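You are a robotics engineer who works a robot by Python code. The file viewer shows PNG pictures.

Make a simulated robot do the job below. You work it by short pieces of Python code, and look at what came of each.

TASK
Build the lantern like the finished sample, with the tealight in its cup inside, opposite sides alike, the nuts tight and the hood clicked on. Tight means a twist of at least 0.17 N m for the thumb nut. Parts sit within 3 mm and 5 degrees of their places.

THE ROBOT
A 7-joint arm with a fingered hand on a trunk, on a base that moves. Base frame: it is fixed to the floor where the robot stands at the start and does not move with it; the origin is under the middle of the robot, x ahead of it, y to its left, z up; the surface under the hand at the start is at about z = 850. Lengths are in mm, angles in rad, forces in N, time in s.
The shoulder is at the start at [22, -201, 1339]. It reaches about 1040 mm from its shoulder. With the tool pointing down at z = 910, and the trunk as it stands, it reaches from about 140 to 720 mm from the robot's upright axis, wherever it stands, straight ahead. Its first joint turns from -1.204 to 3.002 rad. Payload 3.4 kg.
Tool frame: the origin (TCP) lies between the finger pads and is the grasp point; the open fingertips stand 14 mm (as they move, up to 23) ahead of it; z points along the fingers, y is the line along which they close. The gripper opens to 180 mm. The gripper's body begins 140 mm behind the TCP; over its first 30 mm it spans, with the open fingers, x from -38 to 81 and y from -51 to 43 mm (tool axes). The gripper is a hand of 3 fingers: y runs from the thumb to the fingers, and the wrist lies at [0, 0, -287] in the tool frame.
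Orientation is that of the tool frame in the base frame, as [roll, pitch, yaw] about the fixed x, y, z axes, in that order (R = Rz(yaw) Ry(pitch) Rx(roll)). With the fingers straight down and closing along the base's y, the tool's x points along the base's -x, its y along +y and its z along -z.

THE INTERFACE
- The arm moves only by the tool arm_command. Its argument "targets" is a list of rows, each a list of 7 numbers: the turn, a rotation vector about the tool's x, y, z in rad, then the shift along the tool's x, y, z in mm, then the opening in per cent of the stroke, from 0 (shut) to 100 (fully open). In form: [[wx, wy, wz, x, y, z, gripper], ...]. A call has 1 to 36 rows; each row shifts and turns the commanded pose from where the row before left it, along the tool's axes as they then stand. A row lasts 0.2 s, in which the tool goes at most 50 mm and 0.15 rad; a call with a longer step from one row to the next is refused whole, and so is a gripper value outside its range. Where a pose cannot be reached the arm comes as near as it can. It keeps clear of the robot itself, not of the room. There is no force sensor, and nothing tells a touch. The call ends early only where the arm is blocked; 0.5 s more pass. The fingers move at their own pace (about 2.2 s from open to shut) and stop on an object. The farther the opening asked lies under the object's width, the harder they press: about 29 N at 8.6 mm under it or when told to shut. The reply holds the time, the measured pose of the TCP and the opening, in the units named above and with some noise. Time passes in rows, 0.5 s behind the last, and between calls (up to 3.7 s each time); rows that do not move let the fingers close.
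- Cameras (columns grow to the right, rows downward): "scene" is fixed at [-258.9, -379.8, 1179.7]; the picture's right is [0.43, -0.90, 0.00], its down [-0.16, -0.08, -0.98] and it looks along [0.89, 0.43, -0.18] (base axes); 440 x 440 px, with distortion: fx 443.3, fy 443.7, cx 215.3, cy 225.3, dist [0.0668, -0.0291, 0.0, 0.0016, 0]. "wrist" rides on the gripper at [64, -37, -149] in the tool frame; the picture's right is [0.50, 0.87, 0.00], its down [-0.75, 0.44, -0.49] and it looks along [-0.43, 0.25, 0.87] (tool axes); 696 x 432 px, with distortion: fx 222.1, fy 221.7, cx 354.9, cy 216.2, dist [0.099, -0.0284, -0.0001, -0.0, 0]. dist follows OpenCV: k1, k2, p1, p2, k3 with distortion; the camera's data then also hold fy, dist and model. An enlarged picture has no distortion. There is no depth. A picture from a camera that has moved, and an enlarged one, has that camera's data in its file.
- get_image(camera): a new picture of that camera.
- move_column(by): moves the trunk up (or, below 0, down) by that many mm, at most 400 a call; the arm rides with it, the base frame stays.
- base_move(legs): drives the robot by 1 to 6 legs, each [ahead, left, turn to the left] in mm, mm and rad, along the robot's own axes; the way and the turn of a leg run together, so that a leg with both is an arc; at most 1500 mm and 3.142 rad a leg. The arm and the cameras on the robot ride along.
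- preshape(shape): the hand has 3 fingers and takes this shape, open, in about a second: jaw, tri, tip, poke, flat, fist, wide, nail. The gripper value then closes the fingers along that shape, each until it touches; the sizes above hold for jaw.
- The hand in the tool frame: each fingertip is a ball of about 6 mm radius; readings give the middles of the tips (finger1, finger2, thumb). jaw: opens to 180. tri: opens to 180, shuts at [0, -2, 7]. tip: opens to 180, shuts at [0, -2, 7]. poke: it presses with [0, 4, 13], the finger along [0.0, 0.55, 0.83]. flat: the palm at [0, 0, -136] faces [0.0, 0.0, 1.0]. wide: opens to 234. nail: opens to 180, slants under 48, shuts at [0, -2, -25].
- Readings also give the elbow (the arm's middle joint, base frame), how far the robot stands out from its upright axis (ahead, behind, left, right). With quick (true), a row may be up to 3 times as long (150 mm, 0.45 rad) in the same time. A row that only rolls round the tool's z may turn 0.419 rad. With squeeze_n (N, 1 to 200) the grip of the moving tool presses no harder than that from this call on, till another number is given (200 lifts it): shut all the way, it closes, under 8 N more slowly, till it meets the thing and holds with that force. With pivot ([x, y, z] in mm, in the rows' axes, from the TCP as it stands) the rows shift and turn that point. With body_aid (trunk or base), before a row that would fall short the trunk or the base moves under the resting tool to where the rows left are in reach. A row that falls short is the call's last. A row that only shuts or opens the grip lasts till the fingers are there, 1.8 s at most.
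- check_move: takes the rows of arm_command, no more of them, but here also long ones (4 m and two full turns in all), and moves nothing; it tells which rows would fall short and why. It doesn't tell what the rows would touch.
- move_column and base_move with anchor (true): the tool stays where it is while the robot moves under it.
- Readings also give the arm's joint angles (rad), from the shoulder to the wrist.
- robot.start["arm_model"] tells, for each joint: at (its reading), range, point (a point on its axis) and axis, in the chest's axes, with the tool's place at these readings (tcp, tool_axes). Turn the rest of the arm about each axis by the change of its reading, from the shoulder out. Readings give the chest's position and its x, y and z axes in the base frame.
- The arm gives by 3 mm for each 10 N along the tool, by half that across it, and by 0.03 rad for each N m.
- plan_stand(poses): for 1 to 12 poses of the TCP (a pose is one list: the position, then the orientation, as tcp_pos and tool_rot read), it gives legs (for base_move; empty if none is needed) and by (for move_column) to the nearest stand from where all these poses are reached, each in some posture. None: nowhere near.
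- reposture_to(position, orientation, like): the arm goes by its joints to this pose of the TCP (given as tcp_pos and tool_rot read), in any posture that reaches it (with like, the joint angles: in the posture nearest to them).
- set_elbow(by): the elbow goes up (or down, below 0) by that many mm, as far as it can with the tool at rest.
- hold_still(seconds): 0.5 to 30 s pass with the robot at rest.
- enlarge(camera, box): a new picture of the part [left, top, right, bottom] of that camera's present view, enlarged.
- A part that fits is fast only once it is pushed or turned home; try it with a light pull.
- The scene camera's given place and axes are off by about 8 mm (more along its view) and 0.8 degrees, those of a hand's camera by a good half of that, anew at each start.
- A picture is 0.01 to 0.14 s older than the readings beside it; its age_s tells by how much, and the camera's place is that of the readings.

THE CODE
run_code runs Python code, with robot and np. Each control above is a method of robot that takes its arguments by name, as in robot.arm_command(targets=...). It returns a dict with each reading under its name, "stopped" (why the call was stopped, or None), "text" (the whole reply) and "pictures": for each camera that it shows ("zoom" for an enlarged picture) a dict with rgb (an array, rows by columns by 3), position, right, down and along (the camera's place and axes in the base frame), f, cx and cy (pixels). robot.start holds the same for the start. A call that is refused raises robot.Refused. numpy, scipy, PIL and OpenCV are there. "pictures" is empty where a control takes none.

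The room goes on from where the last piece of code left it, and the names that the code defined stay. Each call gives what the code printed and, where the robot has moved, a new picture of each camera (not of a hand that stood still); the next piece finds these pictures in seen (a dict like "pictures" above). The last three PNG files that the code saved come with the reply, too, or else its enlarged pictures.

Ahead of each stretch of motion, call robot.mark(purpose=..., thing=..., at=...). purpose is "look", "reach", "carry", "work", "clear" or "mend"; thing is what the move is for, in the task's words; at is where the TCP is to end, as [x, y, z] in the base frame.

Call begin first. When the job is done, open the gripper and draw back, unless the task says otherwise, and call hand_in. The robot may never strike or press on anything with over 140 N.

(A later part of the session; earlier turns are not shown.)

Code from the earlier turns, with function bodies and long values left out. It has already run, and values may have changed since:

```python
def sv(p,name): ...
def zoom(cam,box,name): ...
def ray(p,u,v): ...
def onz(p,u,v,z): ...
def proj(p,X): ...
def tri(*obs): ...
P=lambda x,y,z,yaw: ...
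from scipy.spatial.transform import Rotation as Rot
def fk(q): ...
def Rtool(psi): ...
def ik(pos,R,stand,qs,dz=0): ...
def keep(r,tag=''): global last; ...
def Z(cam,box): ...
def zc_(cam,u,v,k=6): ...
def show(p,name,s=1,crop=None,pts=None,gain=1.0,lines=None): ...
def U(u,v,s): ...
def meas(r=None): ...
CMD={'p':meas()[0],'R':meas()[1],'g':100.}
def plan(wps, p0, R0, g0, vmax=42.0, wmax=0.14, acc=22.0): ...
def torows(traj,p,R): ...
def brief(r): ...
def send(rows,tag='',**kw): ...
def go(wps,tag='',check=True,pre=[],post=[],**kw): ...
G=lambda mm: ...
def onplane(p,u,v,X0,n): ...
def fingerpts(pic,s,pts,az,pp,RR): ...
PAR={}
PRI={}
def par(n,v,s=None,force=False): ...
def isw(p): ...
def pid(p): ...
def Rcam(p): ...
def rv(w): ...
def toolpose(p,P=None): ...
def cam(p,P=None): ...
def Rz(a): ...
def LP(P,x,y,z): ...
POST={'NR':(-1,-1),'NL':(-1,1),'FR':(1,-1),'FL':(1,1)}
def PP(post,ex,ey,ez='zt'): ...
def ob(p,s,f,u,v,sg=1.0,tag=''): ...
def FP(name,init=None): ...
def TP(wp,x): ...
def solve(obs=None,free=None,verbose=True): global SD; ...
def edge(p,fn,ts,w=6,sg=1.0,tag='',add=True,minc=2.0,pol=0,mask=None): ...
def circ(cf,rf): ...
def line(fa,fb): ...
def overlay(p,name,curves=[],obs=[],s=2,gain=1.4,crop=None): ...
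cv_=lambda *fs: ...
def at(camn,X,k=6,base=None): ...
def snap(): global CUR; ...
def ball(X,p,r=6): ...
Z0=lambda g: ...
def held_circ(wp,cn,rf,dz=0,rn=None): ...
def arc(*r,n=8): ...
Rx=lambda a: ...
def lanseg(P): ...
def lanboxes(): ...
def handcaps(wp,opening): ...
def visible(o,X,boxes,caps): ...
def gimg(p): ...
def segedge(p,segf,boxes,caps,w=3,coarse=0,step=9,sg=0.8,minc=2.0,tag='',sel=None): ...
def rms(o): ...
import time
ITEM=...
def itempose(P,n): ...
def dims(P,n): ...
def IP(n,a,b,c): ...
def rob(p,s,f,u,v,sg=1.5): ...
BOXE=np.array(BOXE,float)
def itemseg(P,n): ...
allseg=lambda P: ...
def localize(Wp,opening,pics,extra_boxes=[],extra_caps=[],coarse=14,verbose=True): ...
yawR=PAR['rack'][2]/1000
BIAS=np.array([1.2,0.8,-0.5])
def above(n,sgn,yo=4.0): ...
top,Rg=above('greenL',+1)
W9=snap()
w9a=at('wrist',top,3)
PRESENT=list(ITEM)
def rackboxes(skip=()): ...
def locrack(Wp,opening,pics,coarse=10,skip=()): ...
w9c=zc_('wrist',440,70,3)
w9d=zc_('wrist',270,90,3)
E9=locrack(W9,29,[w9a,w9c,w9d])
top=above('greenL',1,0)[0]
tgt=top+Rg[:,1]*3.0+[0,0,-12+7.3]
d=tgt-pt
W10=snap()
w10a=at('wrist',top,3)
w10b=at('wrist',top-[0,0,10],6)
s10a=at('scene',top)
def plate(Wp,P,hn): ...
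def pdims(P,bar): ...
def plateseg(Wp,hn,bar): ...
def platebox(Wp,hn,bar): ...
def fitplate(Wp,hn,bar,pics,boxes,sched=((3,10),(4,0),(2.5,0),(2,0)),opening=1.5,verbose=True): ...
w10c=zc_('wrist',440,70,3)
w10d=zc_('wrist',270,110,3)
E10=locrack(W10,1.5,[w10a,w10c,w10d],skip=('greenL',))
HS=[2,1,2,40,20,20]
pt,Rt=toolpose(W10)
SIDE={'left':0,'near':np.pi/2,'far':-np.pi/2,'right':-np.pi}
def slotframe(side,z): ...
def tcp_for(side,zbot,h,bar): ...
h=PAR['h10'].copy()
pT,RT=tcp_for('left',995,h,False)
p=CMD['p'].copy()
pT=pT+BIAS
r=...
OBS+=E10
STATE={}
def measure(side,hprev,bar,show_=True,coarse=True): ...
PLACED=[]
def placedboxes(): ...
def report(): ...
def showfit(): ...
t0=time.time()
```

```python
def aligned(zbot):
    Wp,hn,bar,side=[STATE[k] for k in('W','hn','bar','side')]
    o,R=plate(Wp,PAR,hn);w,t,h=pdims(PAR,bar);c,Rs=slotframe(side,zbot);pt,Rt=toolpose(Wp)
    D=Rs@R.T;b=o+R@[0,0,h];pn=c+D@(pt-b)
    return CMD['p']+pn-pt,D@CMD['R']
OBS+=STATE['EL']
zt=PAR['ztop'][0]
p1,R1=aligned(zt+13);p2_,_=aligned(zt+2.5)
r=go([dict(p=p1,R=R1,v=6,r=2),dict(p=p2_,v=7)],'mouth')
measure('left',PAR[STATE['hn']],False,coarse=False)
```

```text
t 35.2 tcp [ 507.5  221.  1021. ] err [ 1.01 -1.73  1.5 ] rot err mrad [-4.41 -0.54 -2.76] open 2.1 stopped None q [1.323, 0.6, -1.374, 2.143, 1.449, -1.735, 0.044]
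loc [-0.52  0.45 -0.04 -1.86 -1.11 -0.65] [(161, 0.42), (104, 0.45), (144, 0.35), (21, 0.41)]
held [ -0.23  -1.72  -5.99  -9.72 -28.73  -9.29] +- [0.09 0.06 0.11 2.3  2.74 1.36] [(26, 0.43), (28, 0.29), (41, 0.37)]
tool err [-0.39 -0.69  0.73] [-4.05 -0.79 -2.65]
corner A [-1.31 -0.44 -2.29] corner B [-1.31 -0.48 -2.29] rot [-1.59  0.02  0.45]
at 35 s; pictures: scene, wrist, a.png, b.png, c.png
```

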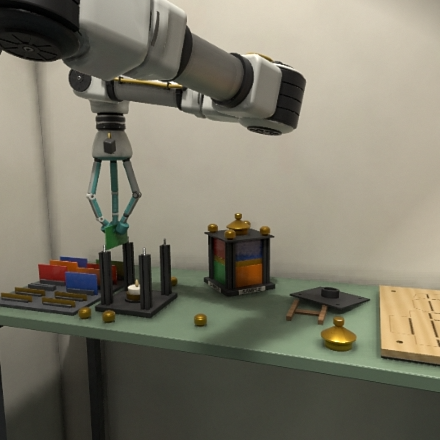

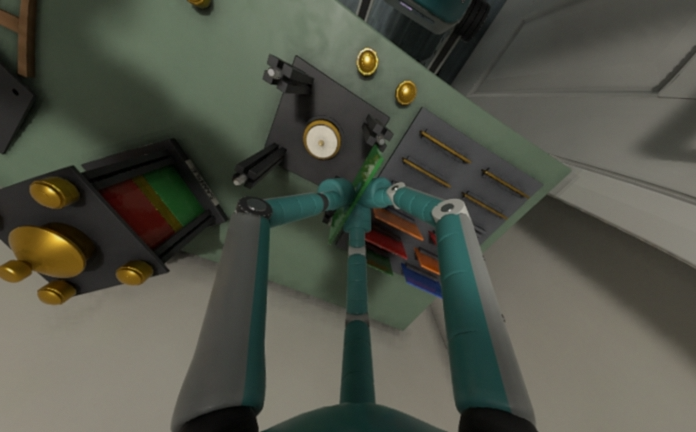

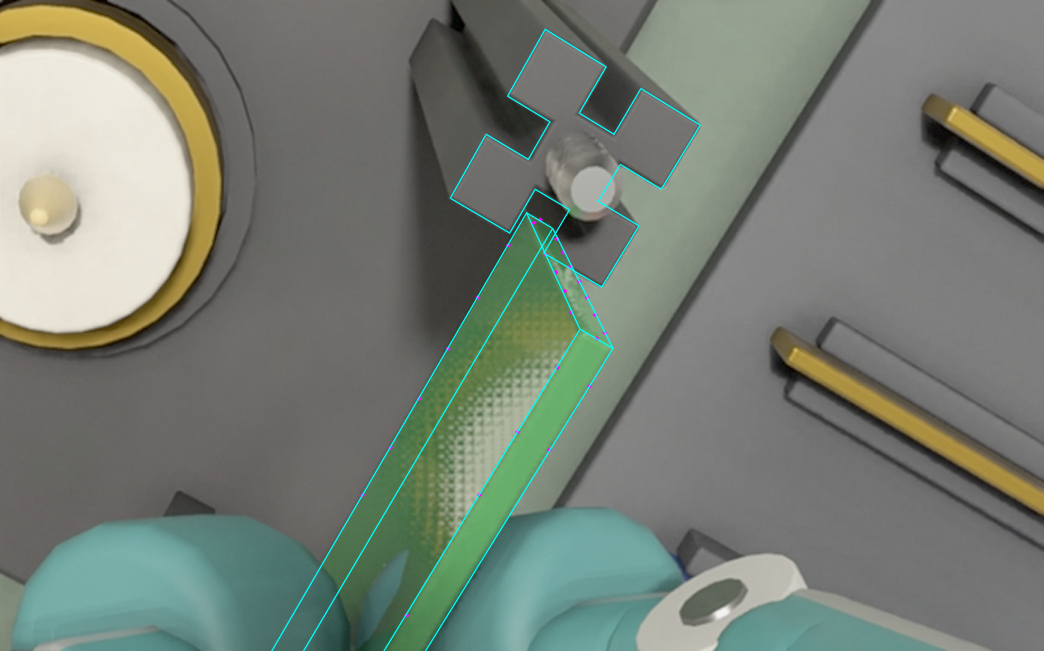

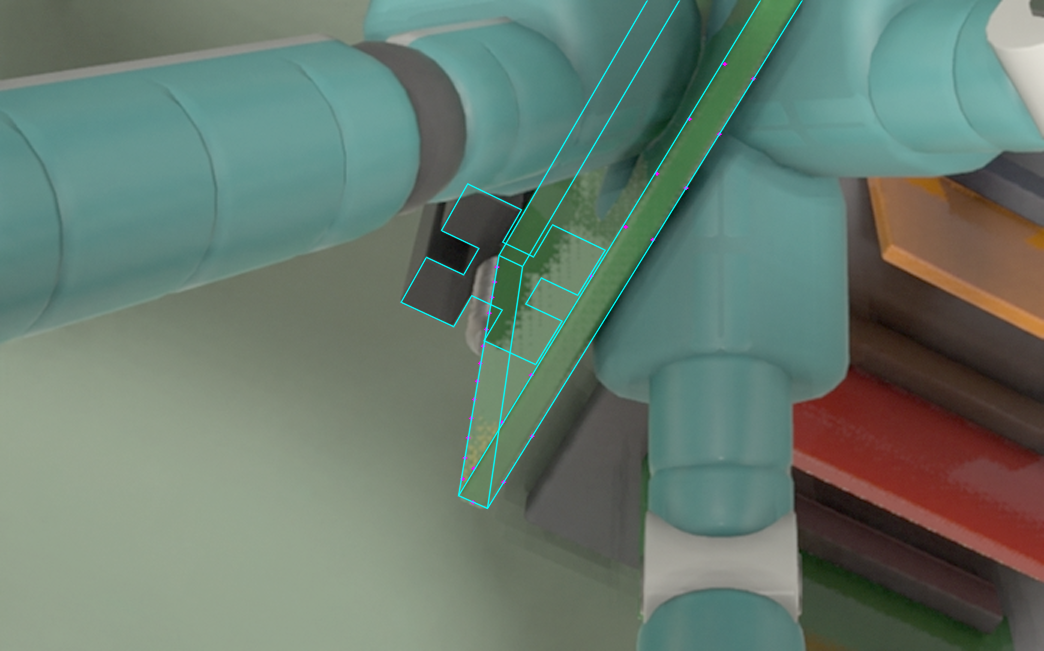

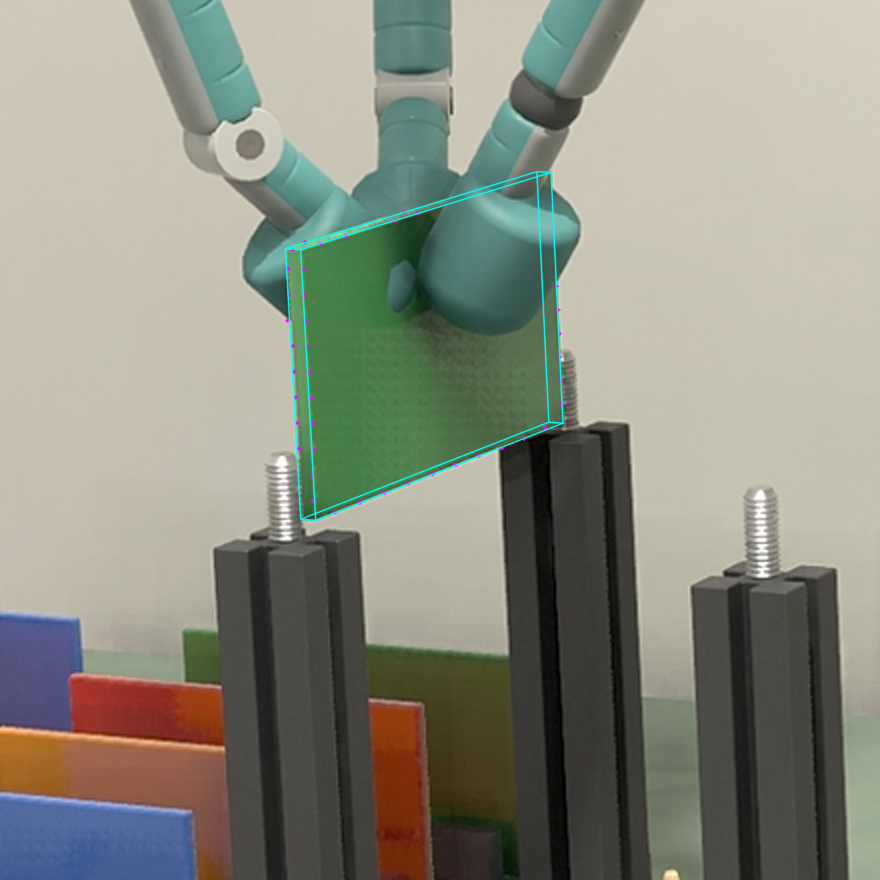

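```python
OBS+=STATE['EL']
p1,R1=aligned(zt+1.2);print(p1-CMD['p'])
r=go([dict(p=p1,v=3)],'mouth2')
measure('left',PAR[STATE['hn']],False,coarse=False,show_=False)
S=list(plateseg(STATE['W'],STATE['hn'],False)(PAR));show(STATE['pics'][0],'a.png',1.5,gain=1.6)
```

```text
[-1.36  0.38 -1.09]
t 36.0 tcp [ 506.4  223.2 1018.4] err [ 1.27  0.09 -0.  ] rot err mrad [-4.41 -0.54 -2.76] open 1.9 stopped None q [1.321, 0.6, -1.375, 2.147, 1.445, -1.733, 0.047]
loc [-0.25 -0.26  0.74 -1.37 -0.39 -0.07] [(160, 0.36), (103, 0.4), (141, 0.33), (25, 0.39)]
held [ -0.4   -1.59  -5.91  -3.2  -26.34  -3.48] +- [0.09 0.06 0.11 2.39 3.08 1.35] [(24, 0.41), (25, 0.35), (36, 0.4)]
tool err [-0.7  -0.67  0.64] [-3.96 -1.07 -2.51]
corner A [ 0.24  0.18 -1.11] corner B [ 0.24 -0.31 -0.93] rot [4.94 2.14 6.03]
at 36 s; pictures: scene, wrist, a.png
```

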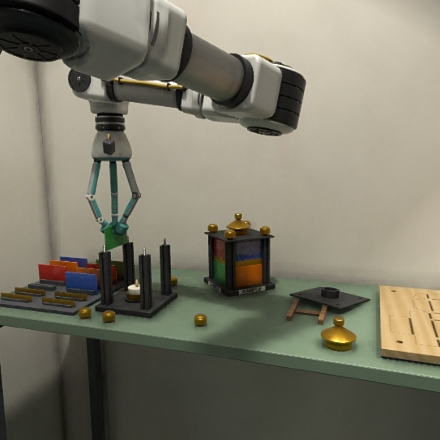

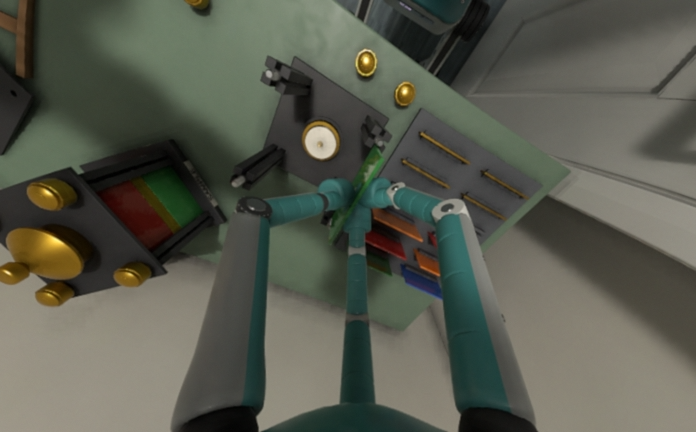

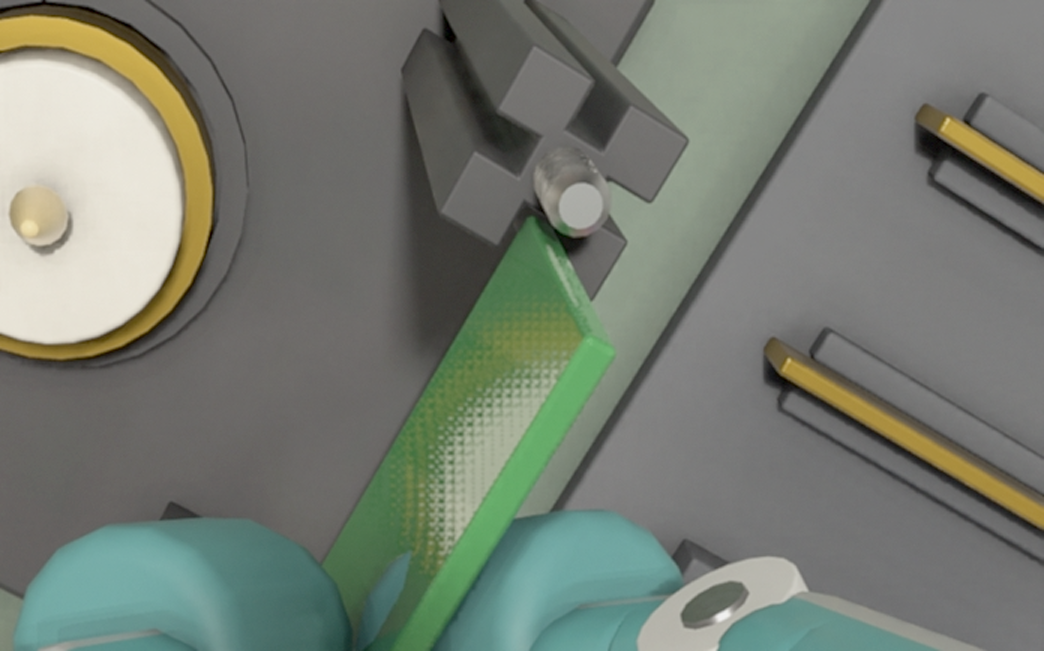

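```python
p1,R1=aligned(zt-9)
r=go([dict(p=CMD['p']+[0,0,-10],v=4)],'enter')
measure('left',PAR[STATE['hn']],False,coarse=False)
```

```text
t 37.0 tcp [ 506.1  222.4 1008.9] err [ 0.97 -0.71  0.5 ] rot err mrad [-0.43 -0.15 -1.88] open 1.9 stopped None q [1.306, 0.602, -1.386, 2.143, 1.424, -1.723, 0.04]
loc [-0.32 -0.08  0.78 -2.25 -2.38  0.24] [(167, 0.41), (108, 0.4), (136, 0.33), (17, 0.36)]
held [ -0.21  -1.6   -6.2   -6.7  -28.45  -6.94] +- [0.09 0.06 0.11 2.43 3.1  1.4 ] [(23, 0.48), (27, 0.38), (29, 0.28)]
tool err [-0.06 -0.89  1.1 ] [-3.33 -0.27 -2.89]
corner A [-0.26 -0.04  8.21] corner B [-0.26 -0.29  8.27] rot [0.69 0.75 3.  ]
at 37 s; pictures: scene, wrist, a.png, b.png, c.png
```

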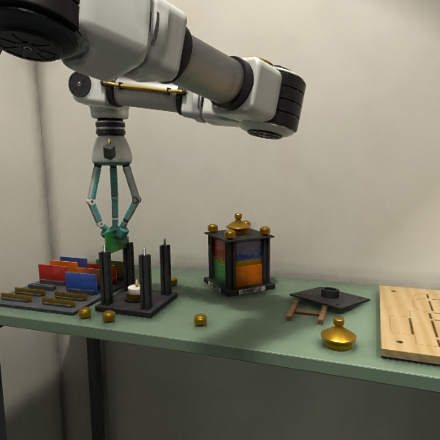

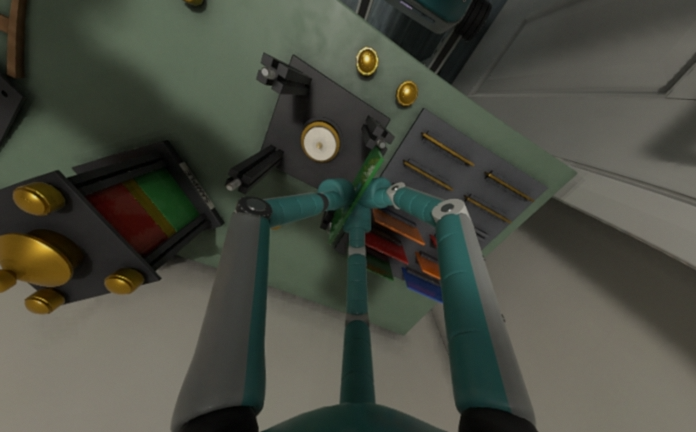

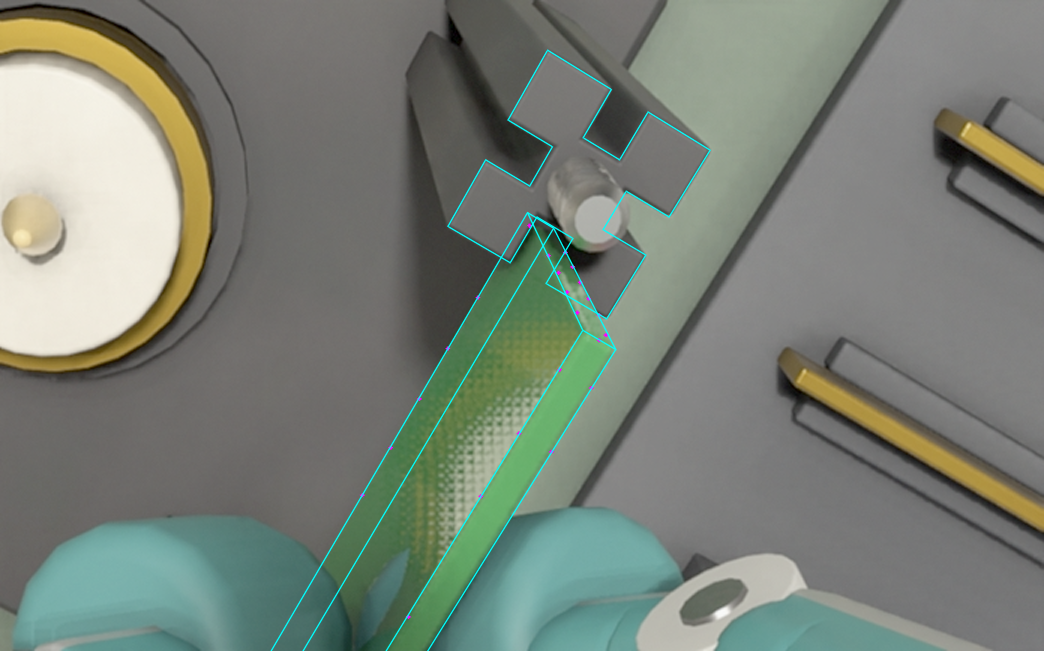

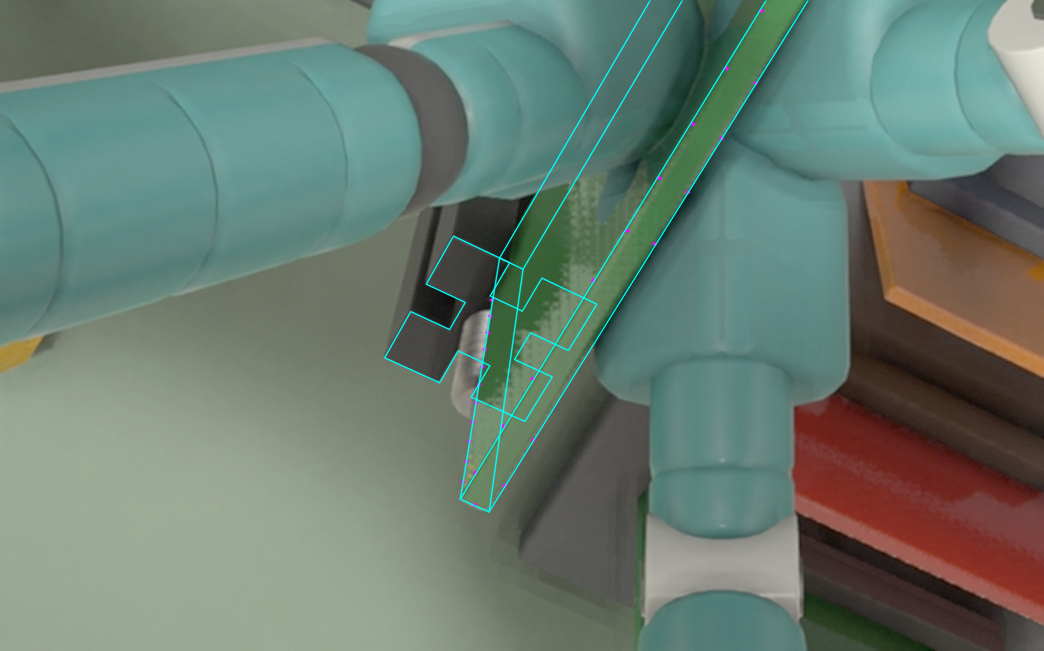

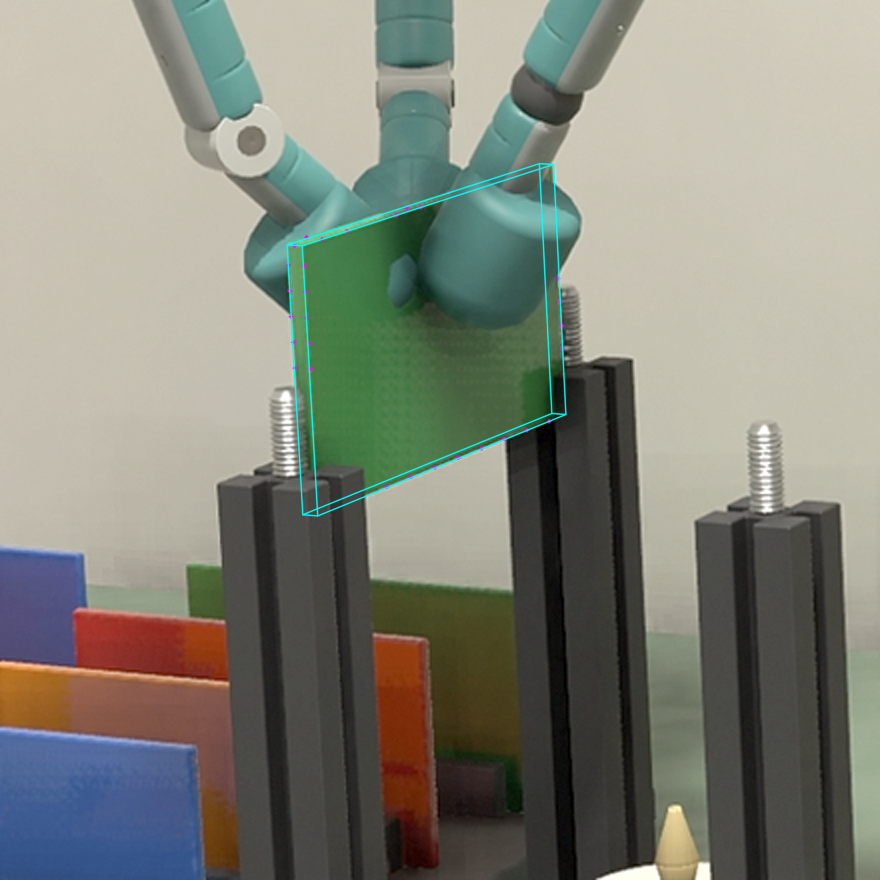

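```python
OBS+=STATE['EL']
zb=PAR['zb'][0]
def botz():
    o,R=plate(STATE['W'],PAR,STATE['hn']);return (o+R@[0,0,pdims(PAR,STATE['bar'])[2]])[2]
p=CMD['p'].copy();dz=zb+0.4-botz();print(dz)
r=go([dict(p=p+[0,0,dz+10],v=20),dict(p=p+[0,0,dz],v=6)],'down')
robot.mark(purpose='clear',thing='green pane',at=CMD['p'].round(1).tolist())
r=send([Z0(G(22))],'release');print(r['fingertips'])
def seatseg(side,z0,z1):
    c,R=slotframe(side,z1);return list(c+(BOXE*[41.2,1.5,z1-z0])@R.T)
def seatview(side,z0,z1,name='a.png'):
    snap();c,R=slotframe(side,(z0+z1)/2);s=at('scene',c);overlay(s,name,seatseg(side,z0,z1),gain=1.5);return s
seatview('left',zb,zb+47.6);
w=at('wrist',slotframe('left',zb+40)[0],3);overlay(w,'b.png',seatseg('left',zb,zb+47.6),s=1.5,gain=1.6);
```

```text
-102.45788112573382
t 39.0 tcp [505.2 222.9 906.8] err [ 0.07 -0.21  0.85] rot err mrad [-0.43 -0.15 -1.88] open 2.1 stopped None q [1.164, 0.593, -1.511, 2.066, 1.215, -1.588, -0.01]
t 40.3 tcp [505.4 222.6 906.7] err [ 0.27 -0.51  0.75] rot err mrad [-1.22 -2.24 -0.85] open 20.7 stopped None q [1.164, 0.593, -1.511, 2.066, 1.213, -1.588, -0.01]
[[13.9, 9.4, 7.0], [-15.2, 8.8, 7.1], [-0.4, -16.6, 6.9]]
at 40 s; pictures: scene, wrist, a.png, b.png
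```

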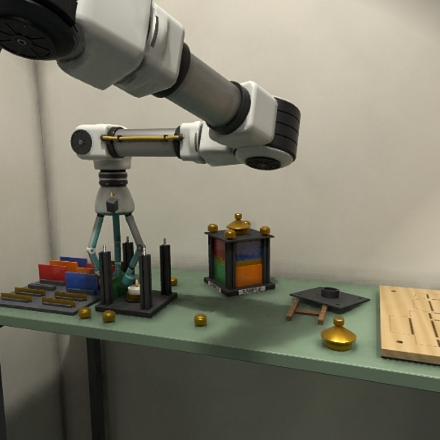

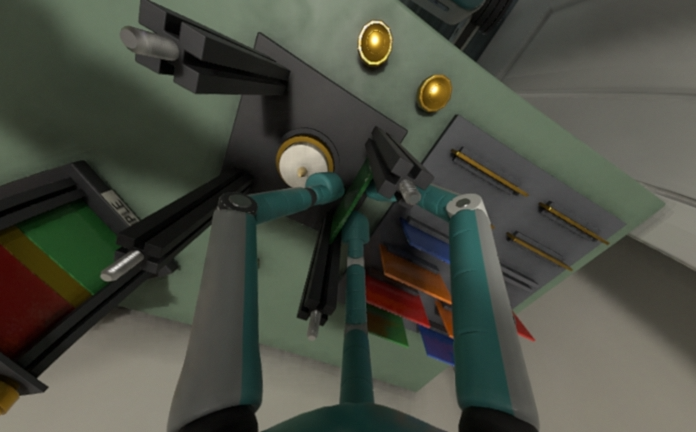

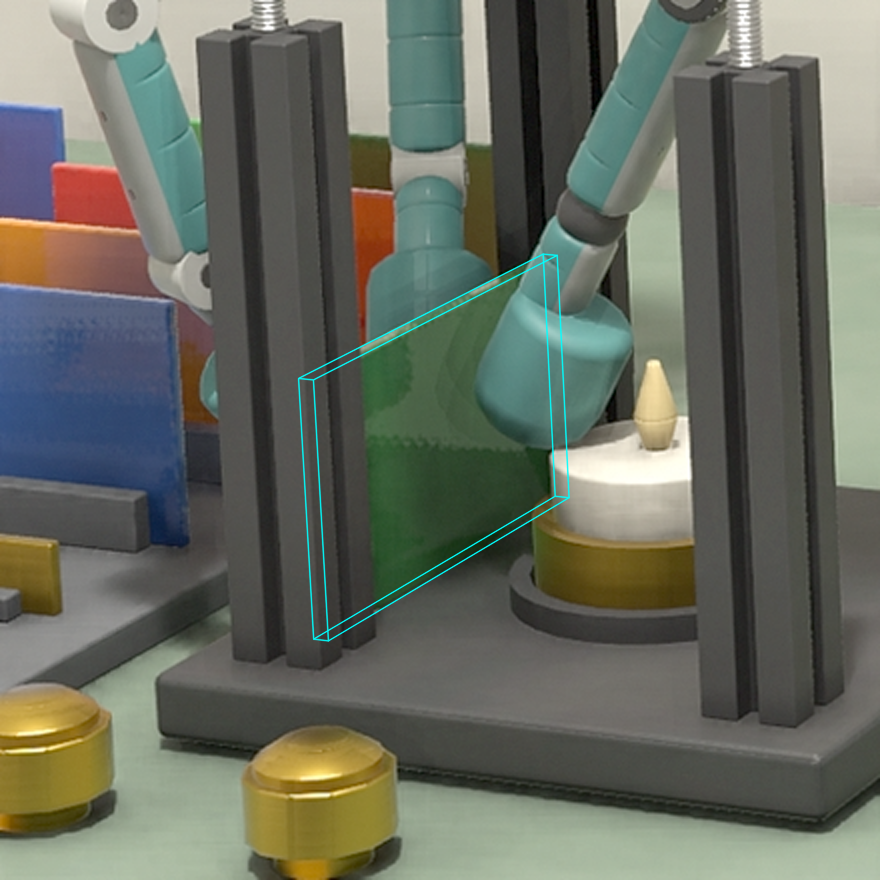

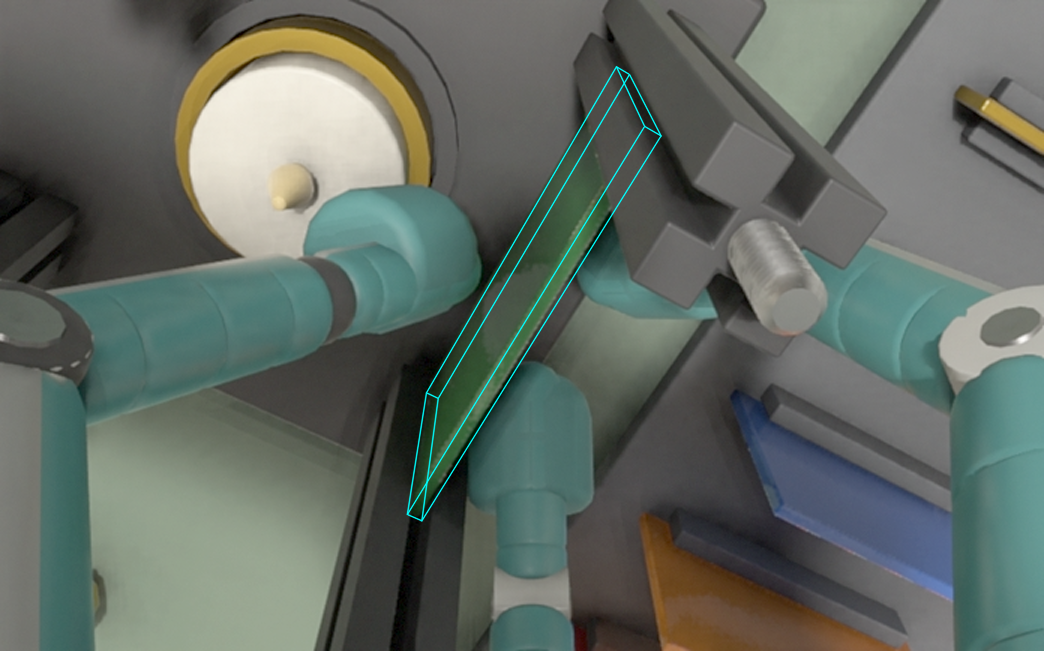

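```python
PLACED.append(('left',zb,zb+48))
class Rec(dict):
    def __init__(s,*a): super().__init__(*a);s.k=set()
    def __getitem__(s,k): s.k.add(k);return dict.__getitem__(s,k)
    def get(s,k,d=None): s.k.add(k);return dict.get(s,k,d)
def ores(o,P):
    p,f,uv,s,tag=o;q=proj(cam(p,P),f(P))
    if uv.ndim==1: return (q[0]-uv)/s
    n=len(q)//2;A,B=q[:n],q[n:];t=B-A;t=t/np.linalg.norm(t,axis=1)[:,None]
    return ((uv-A)[:,0]*t[:,1]-(uv-A)[:,1]*t[:,0])/s
def solve(obs=None,free=None,verbose=True,it=5):
    global SD
    obs=OBS if obs is None else obs;deps=[]
    for o in obs: R_=Rec(PAR);ores(o,R_);deps.append(R_.k)
    used=set().union(*deps) if deps else set()
    names=[n for n in (PAR if free is None else free) if n in used or free is not None]
    ix=np.cumsum([0]+[len(PAR[n]) for n in names]);N=ix[-1];pos={n:ix[i] for i,n in enumerate(names)}
    m=np.concatenate([PRI[n][0] for n in names]);sg=np.concatenate([PRI[n][1] for n in names])
    for _ in range(it):
        x=np.concatenate([PAR[n] for n in names]);Js=[];rs=[]
        for o,dp in zip(obs,deps):
            r0=ores(o,PAR);J=np.zeros((len(r0),N))
            for n in dp:
                if n in pos:
                    v=PAR[n]
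                    for j in range(len(v)):
                        old=v[j];v[j]=old+0.01;J[:,pos[n]+j]=(ores(o,PAR)-r0)/0.01;v[j]=old
            Js.append(J);rs.append(r0)
        J=np.concatenate(Js) if Js else np.zeros((0,N));r=np.concatenate(rs) if rs else np.zeros(0);dx=np.zeros(N)
        for k in range(12):
            e=r+J@dx;w=1/np.sqrt(1+e*e/2) if k<4 else 1/(1+e*e/3)
            H=(J*w[:,None]).T@J+np.diag(1/sg**2);dx=-np.linalg.solve(H,(J*w[:,None]).T@r+(x-m)/sg**2)
        for n in names: PAR[n]=PAR[n]+dx[pos[n]:pos[n]+len(PAR[n])]
        sd=np.sqrt(np.diag(np.linalg.inv(H)))
        if np.max(np.abs(dx)/sd)<1.0 or np.max(np.abs(dx))<1.5: break
    SD={n:sd[pos[n]:pos[n]+len(PAR[n])] for n in names}
    if verbose:
        print('median res',np.median(np.abs(e)))
        for n in names:
            if verbose==2 or not n.startswith(('o_','h_')): print(n,PAR[n],'+-',SD[n])
t0=time.time();solve();print(time.time()-t0)
```

```text
median res 0.15782851852966248
scene [ 4.97 -8.94 12.77  4.33 -2.85 13.25] +- [1.33 0.79 1.09 0.59 1.42 0.47]
wrist [  0.1    0.1  -10.61  -4.09   3.1    3.73] +- [0.39 0.43 0.65 0.57 0.85 1.24]
lan [510.28 174.97 107.37] +- [0.4  0.41 1.38]
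ztop [976.34] +- [0.65]
zb [865.23] +- [0.69]
a [45.97] +- [0.06]
b [8.83] +- [0.01]
s [1.99] +- [0.01]
d [4.86] +- [0.02]
hs [15.08] +- [0.09]
pose_486.9_-31.8_1057.0 [-0.66  0.61 -0.54  0.12  2.14  1.03] +- [0.26 0.25 0.24 0.67 0.77 0.58]
pose_527.9_-86.7_1252.4 [-0.4  -0.17 -0.25 -0.66  1.01 -1.2 ] +- [0.39 0.38 0.4  1.19 1.2  0.78]
pose_421.6_-360.9_1252.0 [ 0.46 -0.33  0.21  0.44 -0.23 -1.15] +- [0.59 0.55 0.52 1.11 1.4  1.22]
cup [543.44   9.97 866.98] +- [0.53 0.45 0.68]
flame [468.24 -71.27 889.95] +- [0.62 0.5  0.74]
hood [ 485.53 -253.3   900.24] +- [1.29 0.79 1.01]
lidc0 [ 624.19 -233.4   866.55] +- [1.9  0.91 1.22]
lidc1 [ 665.05 -117.18  867.17] +- [2.13 1.1  1.3 ]
lidc2 [ 738.3  -274.05  855.15] +- [2.59 0.99 1.42]
sc0 [632.74  16.53 980.37] +- [1.41 1.19 1.03]
sc1 [726.93 -61.16 980.8 ] +- [1.9  1.24 1.15]
rcup [23.41] +- [0.05]
rcupi [19.69] +- [0.05]
ztab [851.02] +- [0.7]
tea [468.32 -71.26 873.41] +- [0.58 0.46 0.69]
rtea [18.82] +- [0.05]
rring [27.96] +- [0.14]
rringi [23.92] +- [0.22]
zring [870.] +- [0.71]
pose_411.0_-115.5_1027.9 [-0.28 -0.48 -0.57  0.22 -0.27 -0.05] +- [0.36 0.34 0.37 1.38 1.42 1.05]
pose_484.6_-34.9_1045.9 [ 0.37  0.2  -0.17  0.43  0.37  2.  ] +- [0.27 0.27 0.25 1.26 0.82 0.74]
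teah [0.18 0.83 2.74] +- [0.47 0.38 0.66]
teahr [ 17.58 -20.32] +- [8.59 6.77]
pose_453.1_107.8_1042.8 [ 0.63 -0.11  0.3   1.28 -0.93 -1.75] +- [0.25 0.25 0.23 0.71 0.77 0.58]
cuph [-0.58  0.58  2.71] +- [0.47 0.39 0.67]
cuphr [ 59.68 -13.  ] +- [11.33  7.12]
pose_453.4_110.1_1029.2 [ 0.15 -0.26  0.66  1.39 -1.47  0.48] +- [0.26 0.25 0.24 0.73 0.75 0.59]
rack [498.09 378.97 108.49] +- [0.46 0.51 2.13]
zr [859.9] +- [0.73]
pw [82.28] +- [0.17]
ph [47.48] +- [0.23]
pt [2.95] +- [0.06]
bh [13.51] +- [0.23]
bth [2.39] +- [0.12]
rdx [39.89] +- [0.12]
rdy [109.38] +- [0.45]
pose_531.9_373.3_1081.9 [-0.12  0.27  0.43  0.13 -0.96 -0.08] +- [0.47 0.44 0.34 1.23 1.23 0.91]
pose_533.1_374.5_1052.3 [ 0.23 -0.12 -0.06 -0.27  1.09  0.24] +- [0.46 0.44 0.32 1.19 1.19 0.93]
pose_444.6_180.0_1187.8 [ 0.15  0.12 -0.47 -0.43  0.87  0.43] +- [0.3  0.28 0.27 0.82 0.78 0.66]
pose_451.4_179.5_1172.1 [-0.42  0.42 -0.24 -1.27 -0.23 -0.73] +- [0.29 0.28 0.26 0.83 0.78 0.64]
pose_450.4_180.1_1160.6 [-0.21 -0.12  0.59 -1.61 -1.46  0.14] +- [0.29 0.28 0.25 0.84 0.78 0.64]
5.470829963684082
at 40 s; pictures: none, as the robot has not moved
```

```python
zt=PAR['ztop'][0];zb=PAR['zb'][0];yawR=PAR['rack'][2]/1000;yawL=PAR['lan'][2]/1000
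BIAS=np.array([1.2,1.2,-0.6])
def grasp_pose(n,sgn):
    o,R=itempose(PAR,n);Rt=Rtool(yawR+sgn*np.pi/2)
    z=(11.2 if n.startswith('bar') else 47.5-12.5)+7.0
    return o+[0,0,z]+Rt[:,1]*2.2,Rt
def psi_of(R): return np.arctan2(-R[0,1],R[1,1])
CURPSI=[0.107]
def reach_item(n,sgn,thing,hover=None):
    pg,Rg=grasp_pose(n,sgn);bar=n.startswith('bar');hover=(5 if bar else 3) if hover is None else hover
    robot.mark(purpose='reach',thing=thing,at=pg.round(1).tolist())
    p=CMD['p'].copy();out=CMD['R'][:,1]*[1,1,0];e=pg+BIAS+Rg[:,1]*1.3+[0,0,hover]
    up=np.r_[p[:2]+out[:2]*1.5,1020];mid=np.r_[e[:2],1000]
    go([dict(p=p+out*1.5+[0,0,14],v=14,r=4),dict(p=up,r=14),dict(p=np.r_[0.6*up[:2]+0.4*mid[:2],1024],R=CMD['R']@rv(0.35*Rot.from_matrix(CMD['R'].T@Rg).as_rotvec()),r=40),dict(p=mid,R=Rg,g=G(24),r=45),dict(p=e+[0,0,22],r=5),dict(p=e,v=12)],'reach '+n)
    look_item(n,sgn)
def look_item(n,sgn):
    Wp=snap();pg,Rg=grasp_pose(n,sgn);o,R=itempose(PAR,n);top=o+[0,0,dims(PAR,n)[2]]
    pics=[at('wrist',top,3),zc_('wrist',450,90,3),zc_('wrist',270,90,3),zc_('wrist',400,290,3)]
    E=locrack(Wp,24,pics);pt,Rt=toolpose(Wp)
    print('tool err',pt-CMD['p'],Rot.from_matrix(Rt@CMD['R'].T).as_rotvec()*1000,'to go (tool)',Rt.T@(pg-pt))
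    STATE.update(item=n,sgn=sgn,dgrasp=pg-pt,bar=n.startswith('bar'))
    overlay(pics[0],'a.png',list(np.concatenate([itemseg(PAR,k) for k in PRESENT])),s=1.5);s=at('scene',top+[0,0,10]);show(s,'b.png',1.5,gain=1.3)
reach_item('barL1',+1,'brass bar')
```

```text
t 45.1 tcp [448.4 428.7 882.6] err [-1.87 -1.29  0.1 ] rot err mrad [-4.48  4.13  2.3 ] open 23.1 stopped None q [1.248, 0.072, -1.682, 1.717, 1.227, -1.497, -1.379]
loc [-0.43  0.46  0.51  0.03  0.32  0.95] [(62, 0.69), (82, 0.75), (103, 0.58), (15, 0.59)]
tool err [-1.11 -1.63  0.4 ] [-7.05  2.37  4.89] to go (tool) [-0.46 -1.27  4.8 ]
at 45 s; pictures: scene, wrist, a.png, b.png
```

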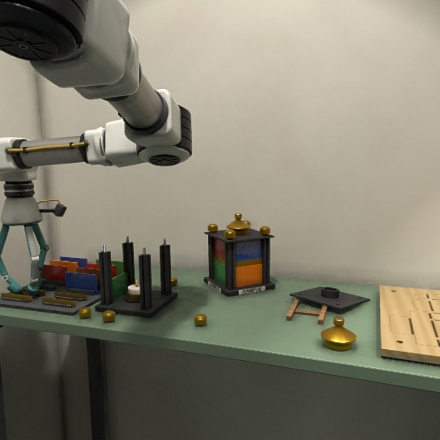

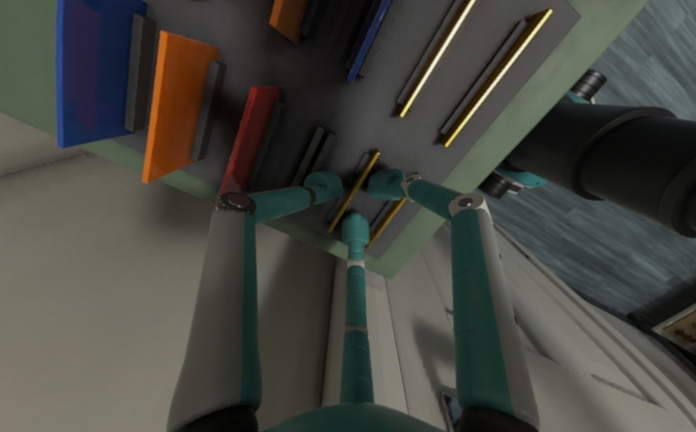

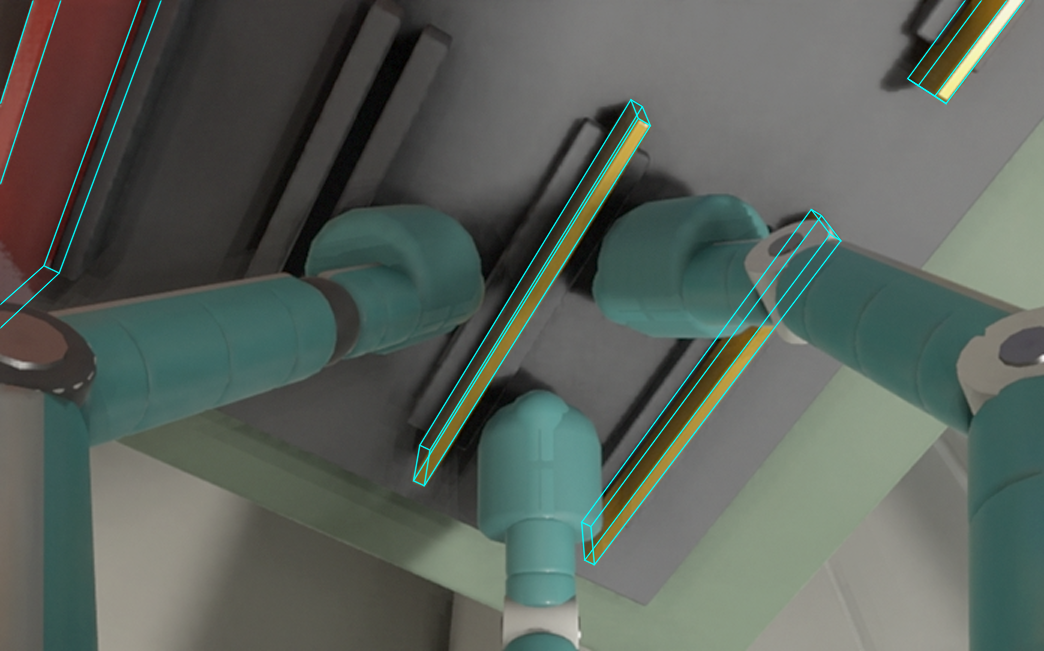

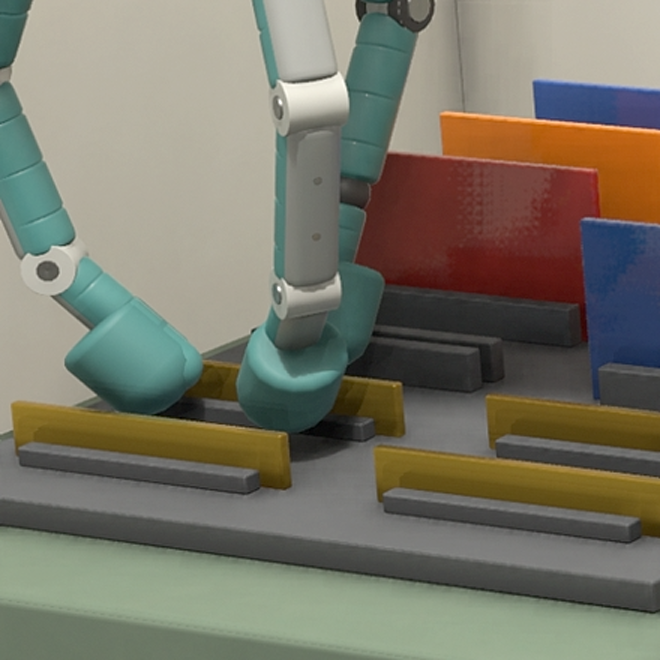

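```python
def grip(show_=True):
    n=STATE['item'];bar=STATE['bar']
    r=go([dict(p=CMD['p']+STATE['dgrasp'],v=5,g=G(18))],'grip '+n,post=[Z0(0)],squeeze_n=10);print(r['fingertips'])
    Wp=snap();o,R=itempose(PAR,n);top=o+[0,0,dims(PAR,n)[2]]
    wa=at('wrist',top,3);pics=[wa,zc_('wrist',450,90,3),zc_('wrist',270,90,3),zc_('wrist',400,290,3)]
    locrack(Wp,1.5,pics,skip=(n,));pt,Rt=toolpose(Wp);hn='h_'+pid(Wp)
    par(hn,np.r_[Rt.T@(top-pt),0,0,0],HS,force=True);print('expected',PAR[hn][:3]);s=at('scene',top);wb=at('wrist',top,5)
    E=fitplate(Wp,hn,bar,[wa,wb,s],rackboxes((n,))+lanboxes());STATE['h']=PAR[hn].copy()
    if show_:
        S=list(plateseg(Wp,hn,bar)(PAR));overlay(wb,'a.png',S,E,s=1.5);overlay(s,'b.png',S,E,s=1.5)
grip()
```

```text
t 47.0 tcp [451.7 430.8 878.2] err [0.23 0.25 0.5 ] rot err mrad [-4.48  4.13  2.3 ] open 1.7 stopped None q [1.243, 0.07, -1.686, 1.709, 1.222, -1.492, -1.384]
[[3.9, 4.0, 7.8], [-4.7, 4.2, 7.0], [-0.3, -7.2, 7.0]]
loc [ 0.34 -1.11  1.69  0.24 -0.5   0.72] [(39, 0.44), (71, 0.73), (91, 0.49), (16, 0.32)]
expected [-0.31 -2.05  5.57]
held [ -0.68  -2.01   5.18 -29.89   0.7    2.11] +- [ 0.15  0.08  0.18 14.34  5.5   1.91] [(16, 0.45), (15, 0.18), (11, 0.2)]
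at 47 s; pictures: scene, wrist, a.png, b.png
```

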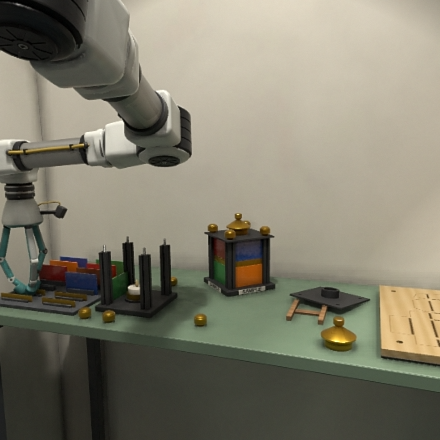

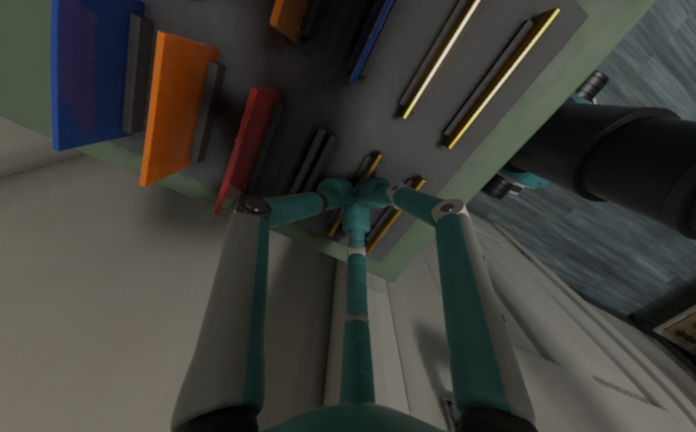

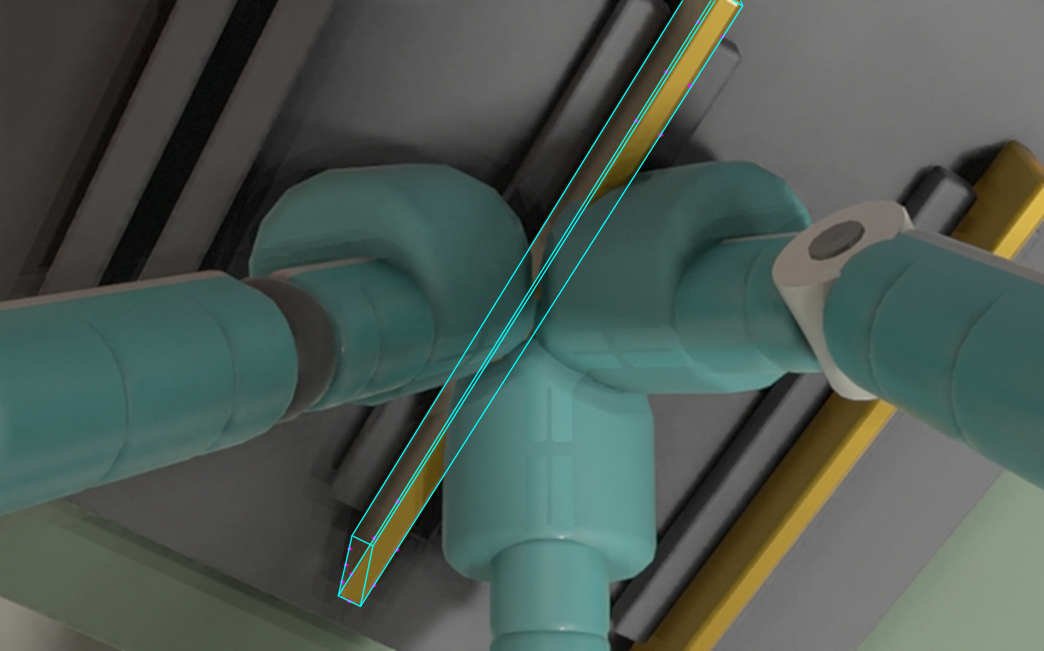

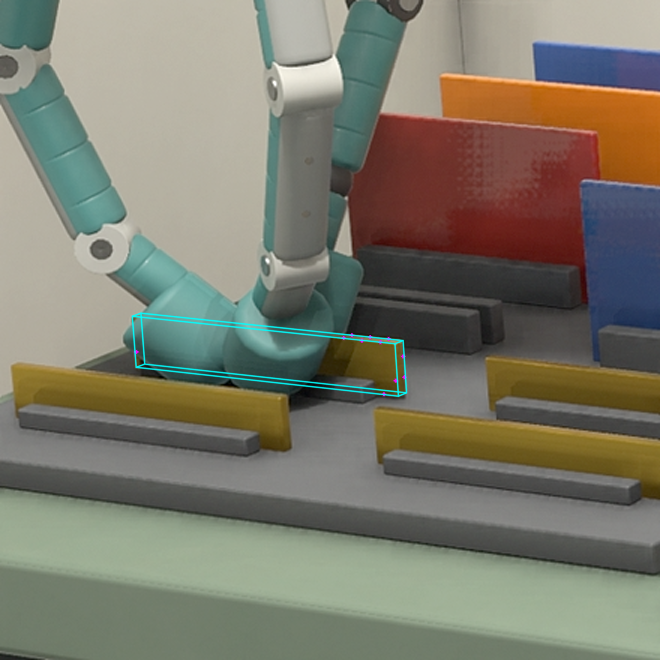

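```python
def carry(side,thing,zseat):
    n=STATE['item'];bar=STATE['bar'];PRESENT.remove(n)
    h=STATE['h'].copy();h[3:]=0;h[2]-=0.7
    pT,RT=tcp_for(side,995,h,bar);pT=pT+[1.0,0.6,-0.6]
    robot.mark(purpose='carry',thing=thing,at=tcp_for(side,zseat,h,bar)[0].round(1).tolist())
    p=CMD['p'].copy();dr=Rot.from_matrix(CMD['R'].T@RT).as_rotvec();hh=dims(PAR,n)[2]
    zclear=908+hh+14
    r=go([dict(p=p+[0,0,16],v=9,r=3),dict(p=np.r_[p[:2],max(zclear+20,pT[2]-45)],r=25),dict(p=np.r_[0.72*p[:2]+0.28*pT[:2],pT[2]+26],R=CMD['R']@rv(0.3*dr),r=35),dict(p=pT+[0,0,26],R=RT,r=10),dict(p=pT,v=11)],'carry '+n);print(r['fingertips'])
    measure(side,STATE['h']+[0,0,-0.7,0,0,0],bar)
carry('left','brass bar',zb+48)
```

```text
t 51.3 tcp [ 504.5  222.7 1015.5] err [-0.97 -0.5   3.11] rot err mrad [-6.66  0.29 -0.78] open 1.7 stopped None q [1.311, 0.604, -1.389, 2.171, 1.403, -1.726, 0.056]
[[3.9, 4.0, 7.8], [-4.7, 4.2, 7.0], [-0.3, -7.2, 7.0]]
loc [ 0.28 -0.5   0.46 -1.09 -1.   -0.74] [(159, 0.31), (119, 0.36), (140, 0.39), (23, 0.34)]
held [ -0.49  -1.85   4.63 -28.77  10.73  -2.89] +- [0.09 0.06 0.15 6.89 4.17 1.35] [(15, 0.32), (10, 0.22), (17, 0.35)]
tool err [-1.83 -0.55  2.29] [-8.03  0.57 -1.  ]
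corner A [  1.17   0.46 -20.72] corner B [  1.18   0.62 -19.72] rot [-20.86  12.15  -1.84]
at 51 s; pictures: scene, wrist, a.png, b.png, c.png
```

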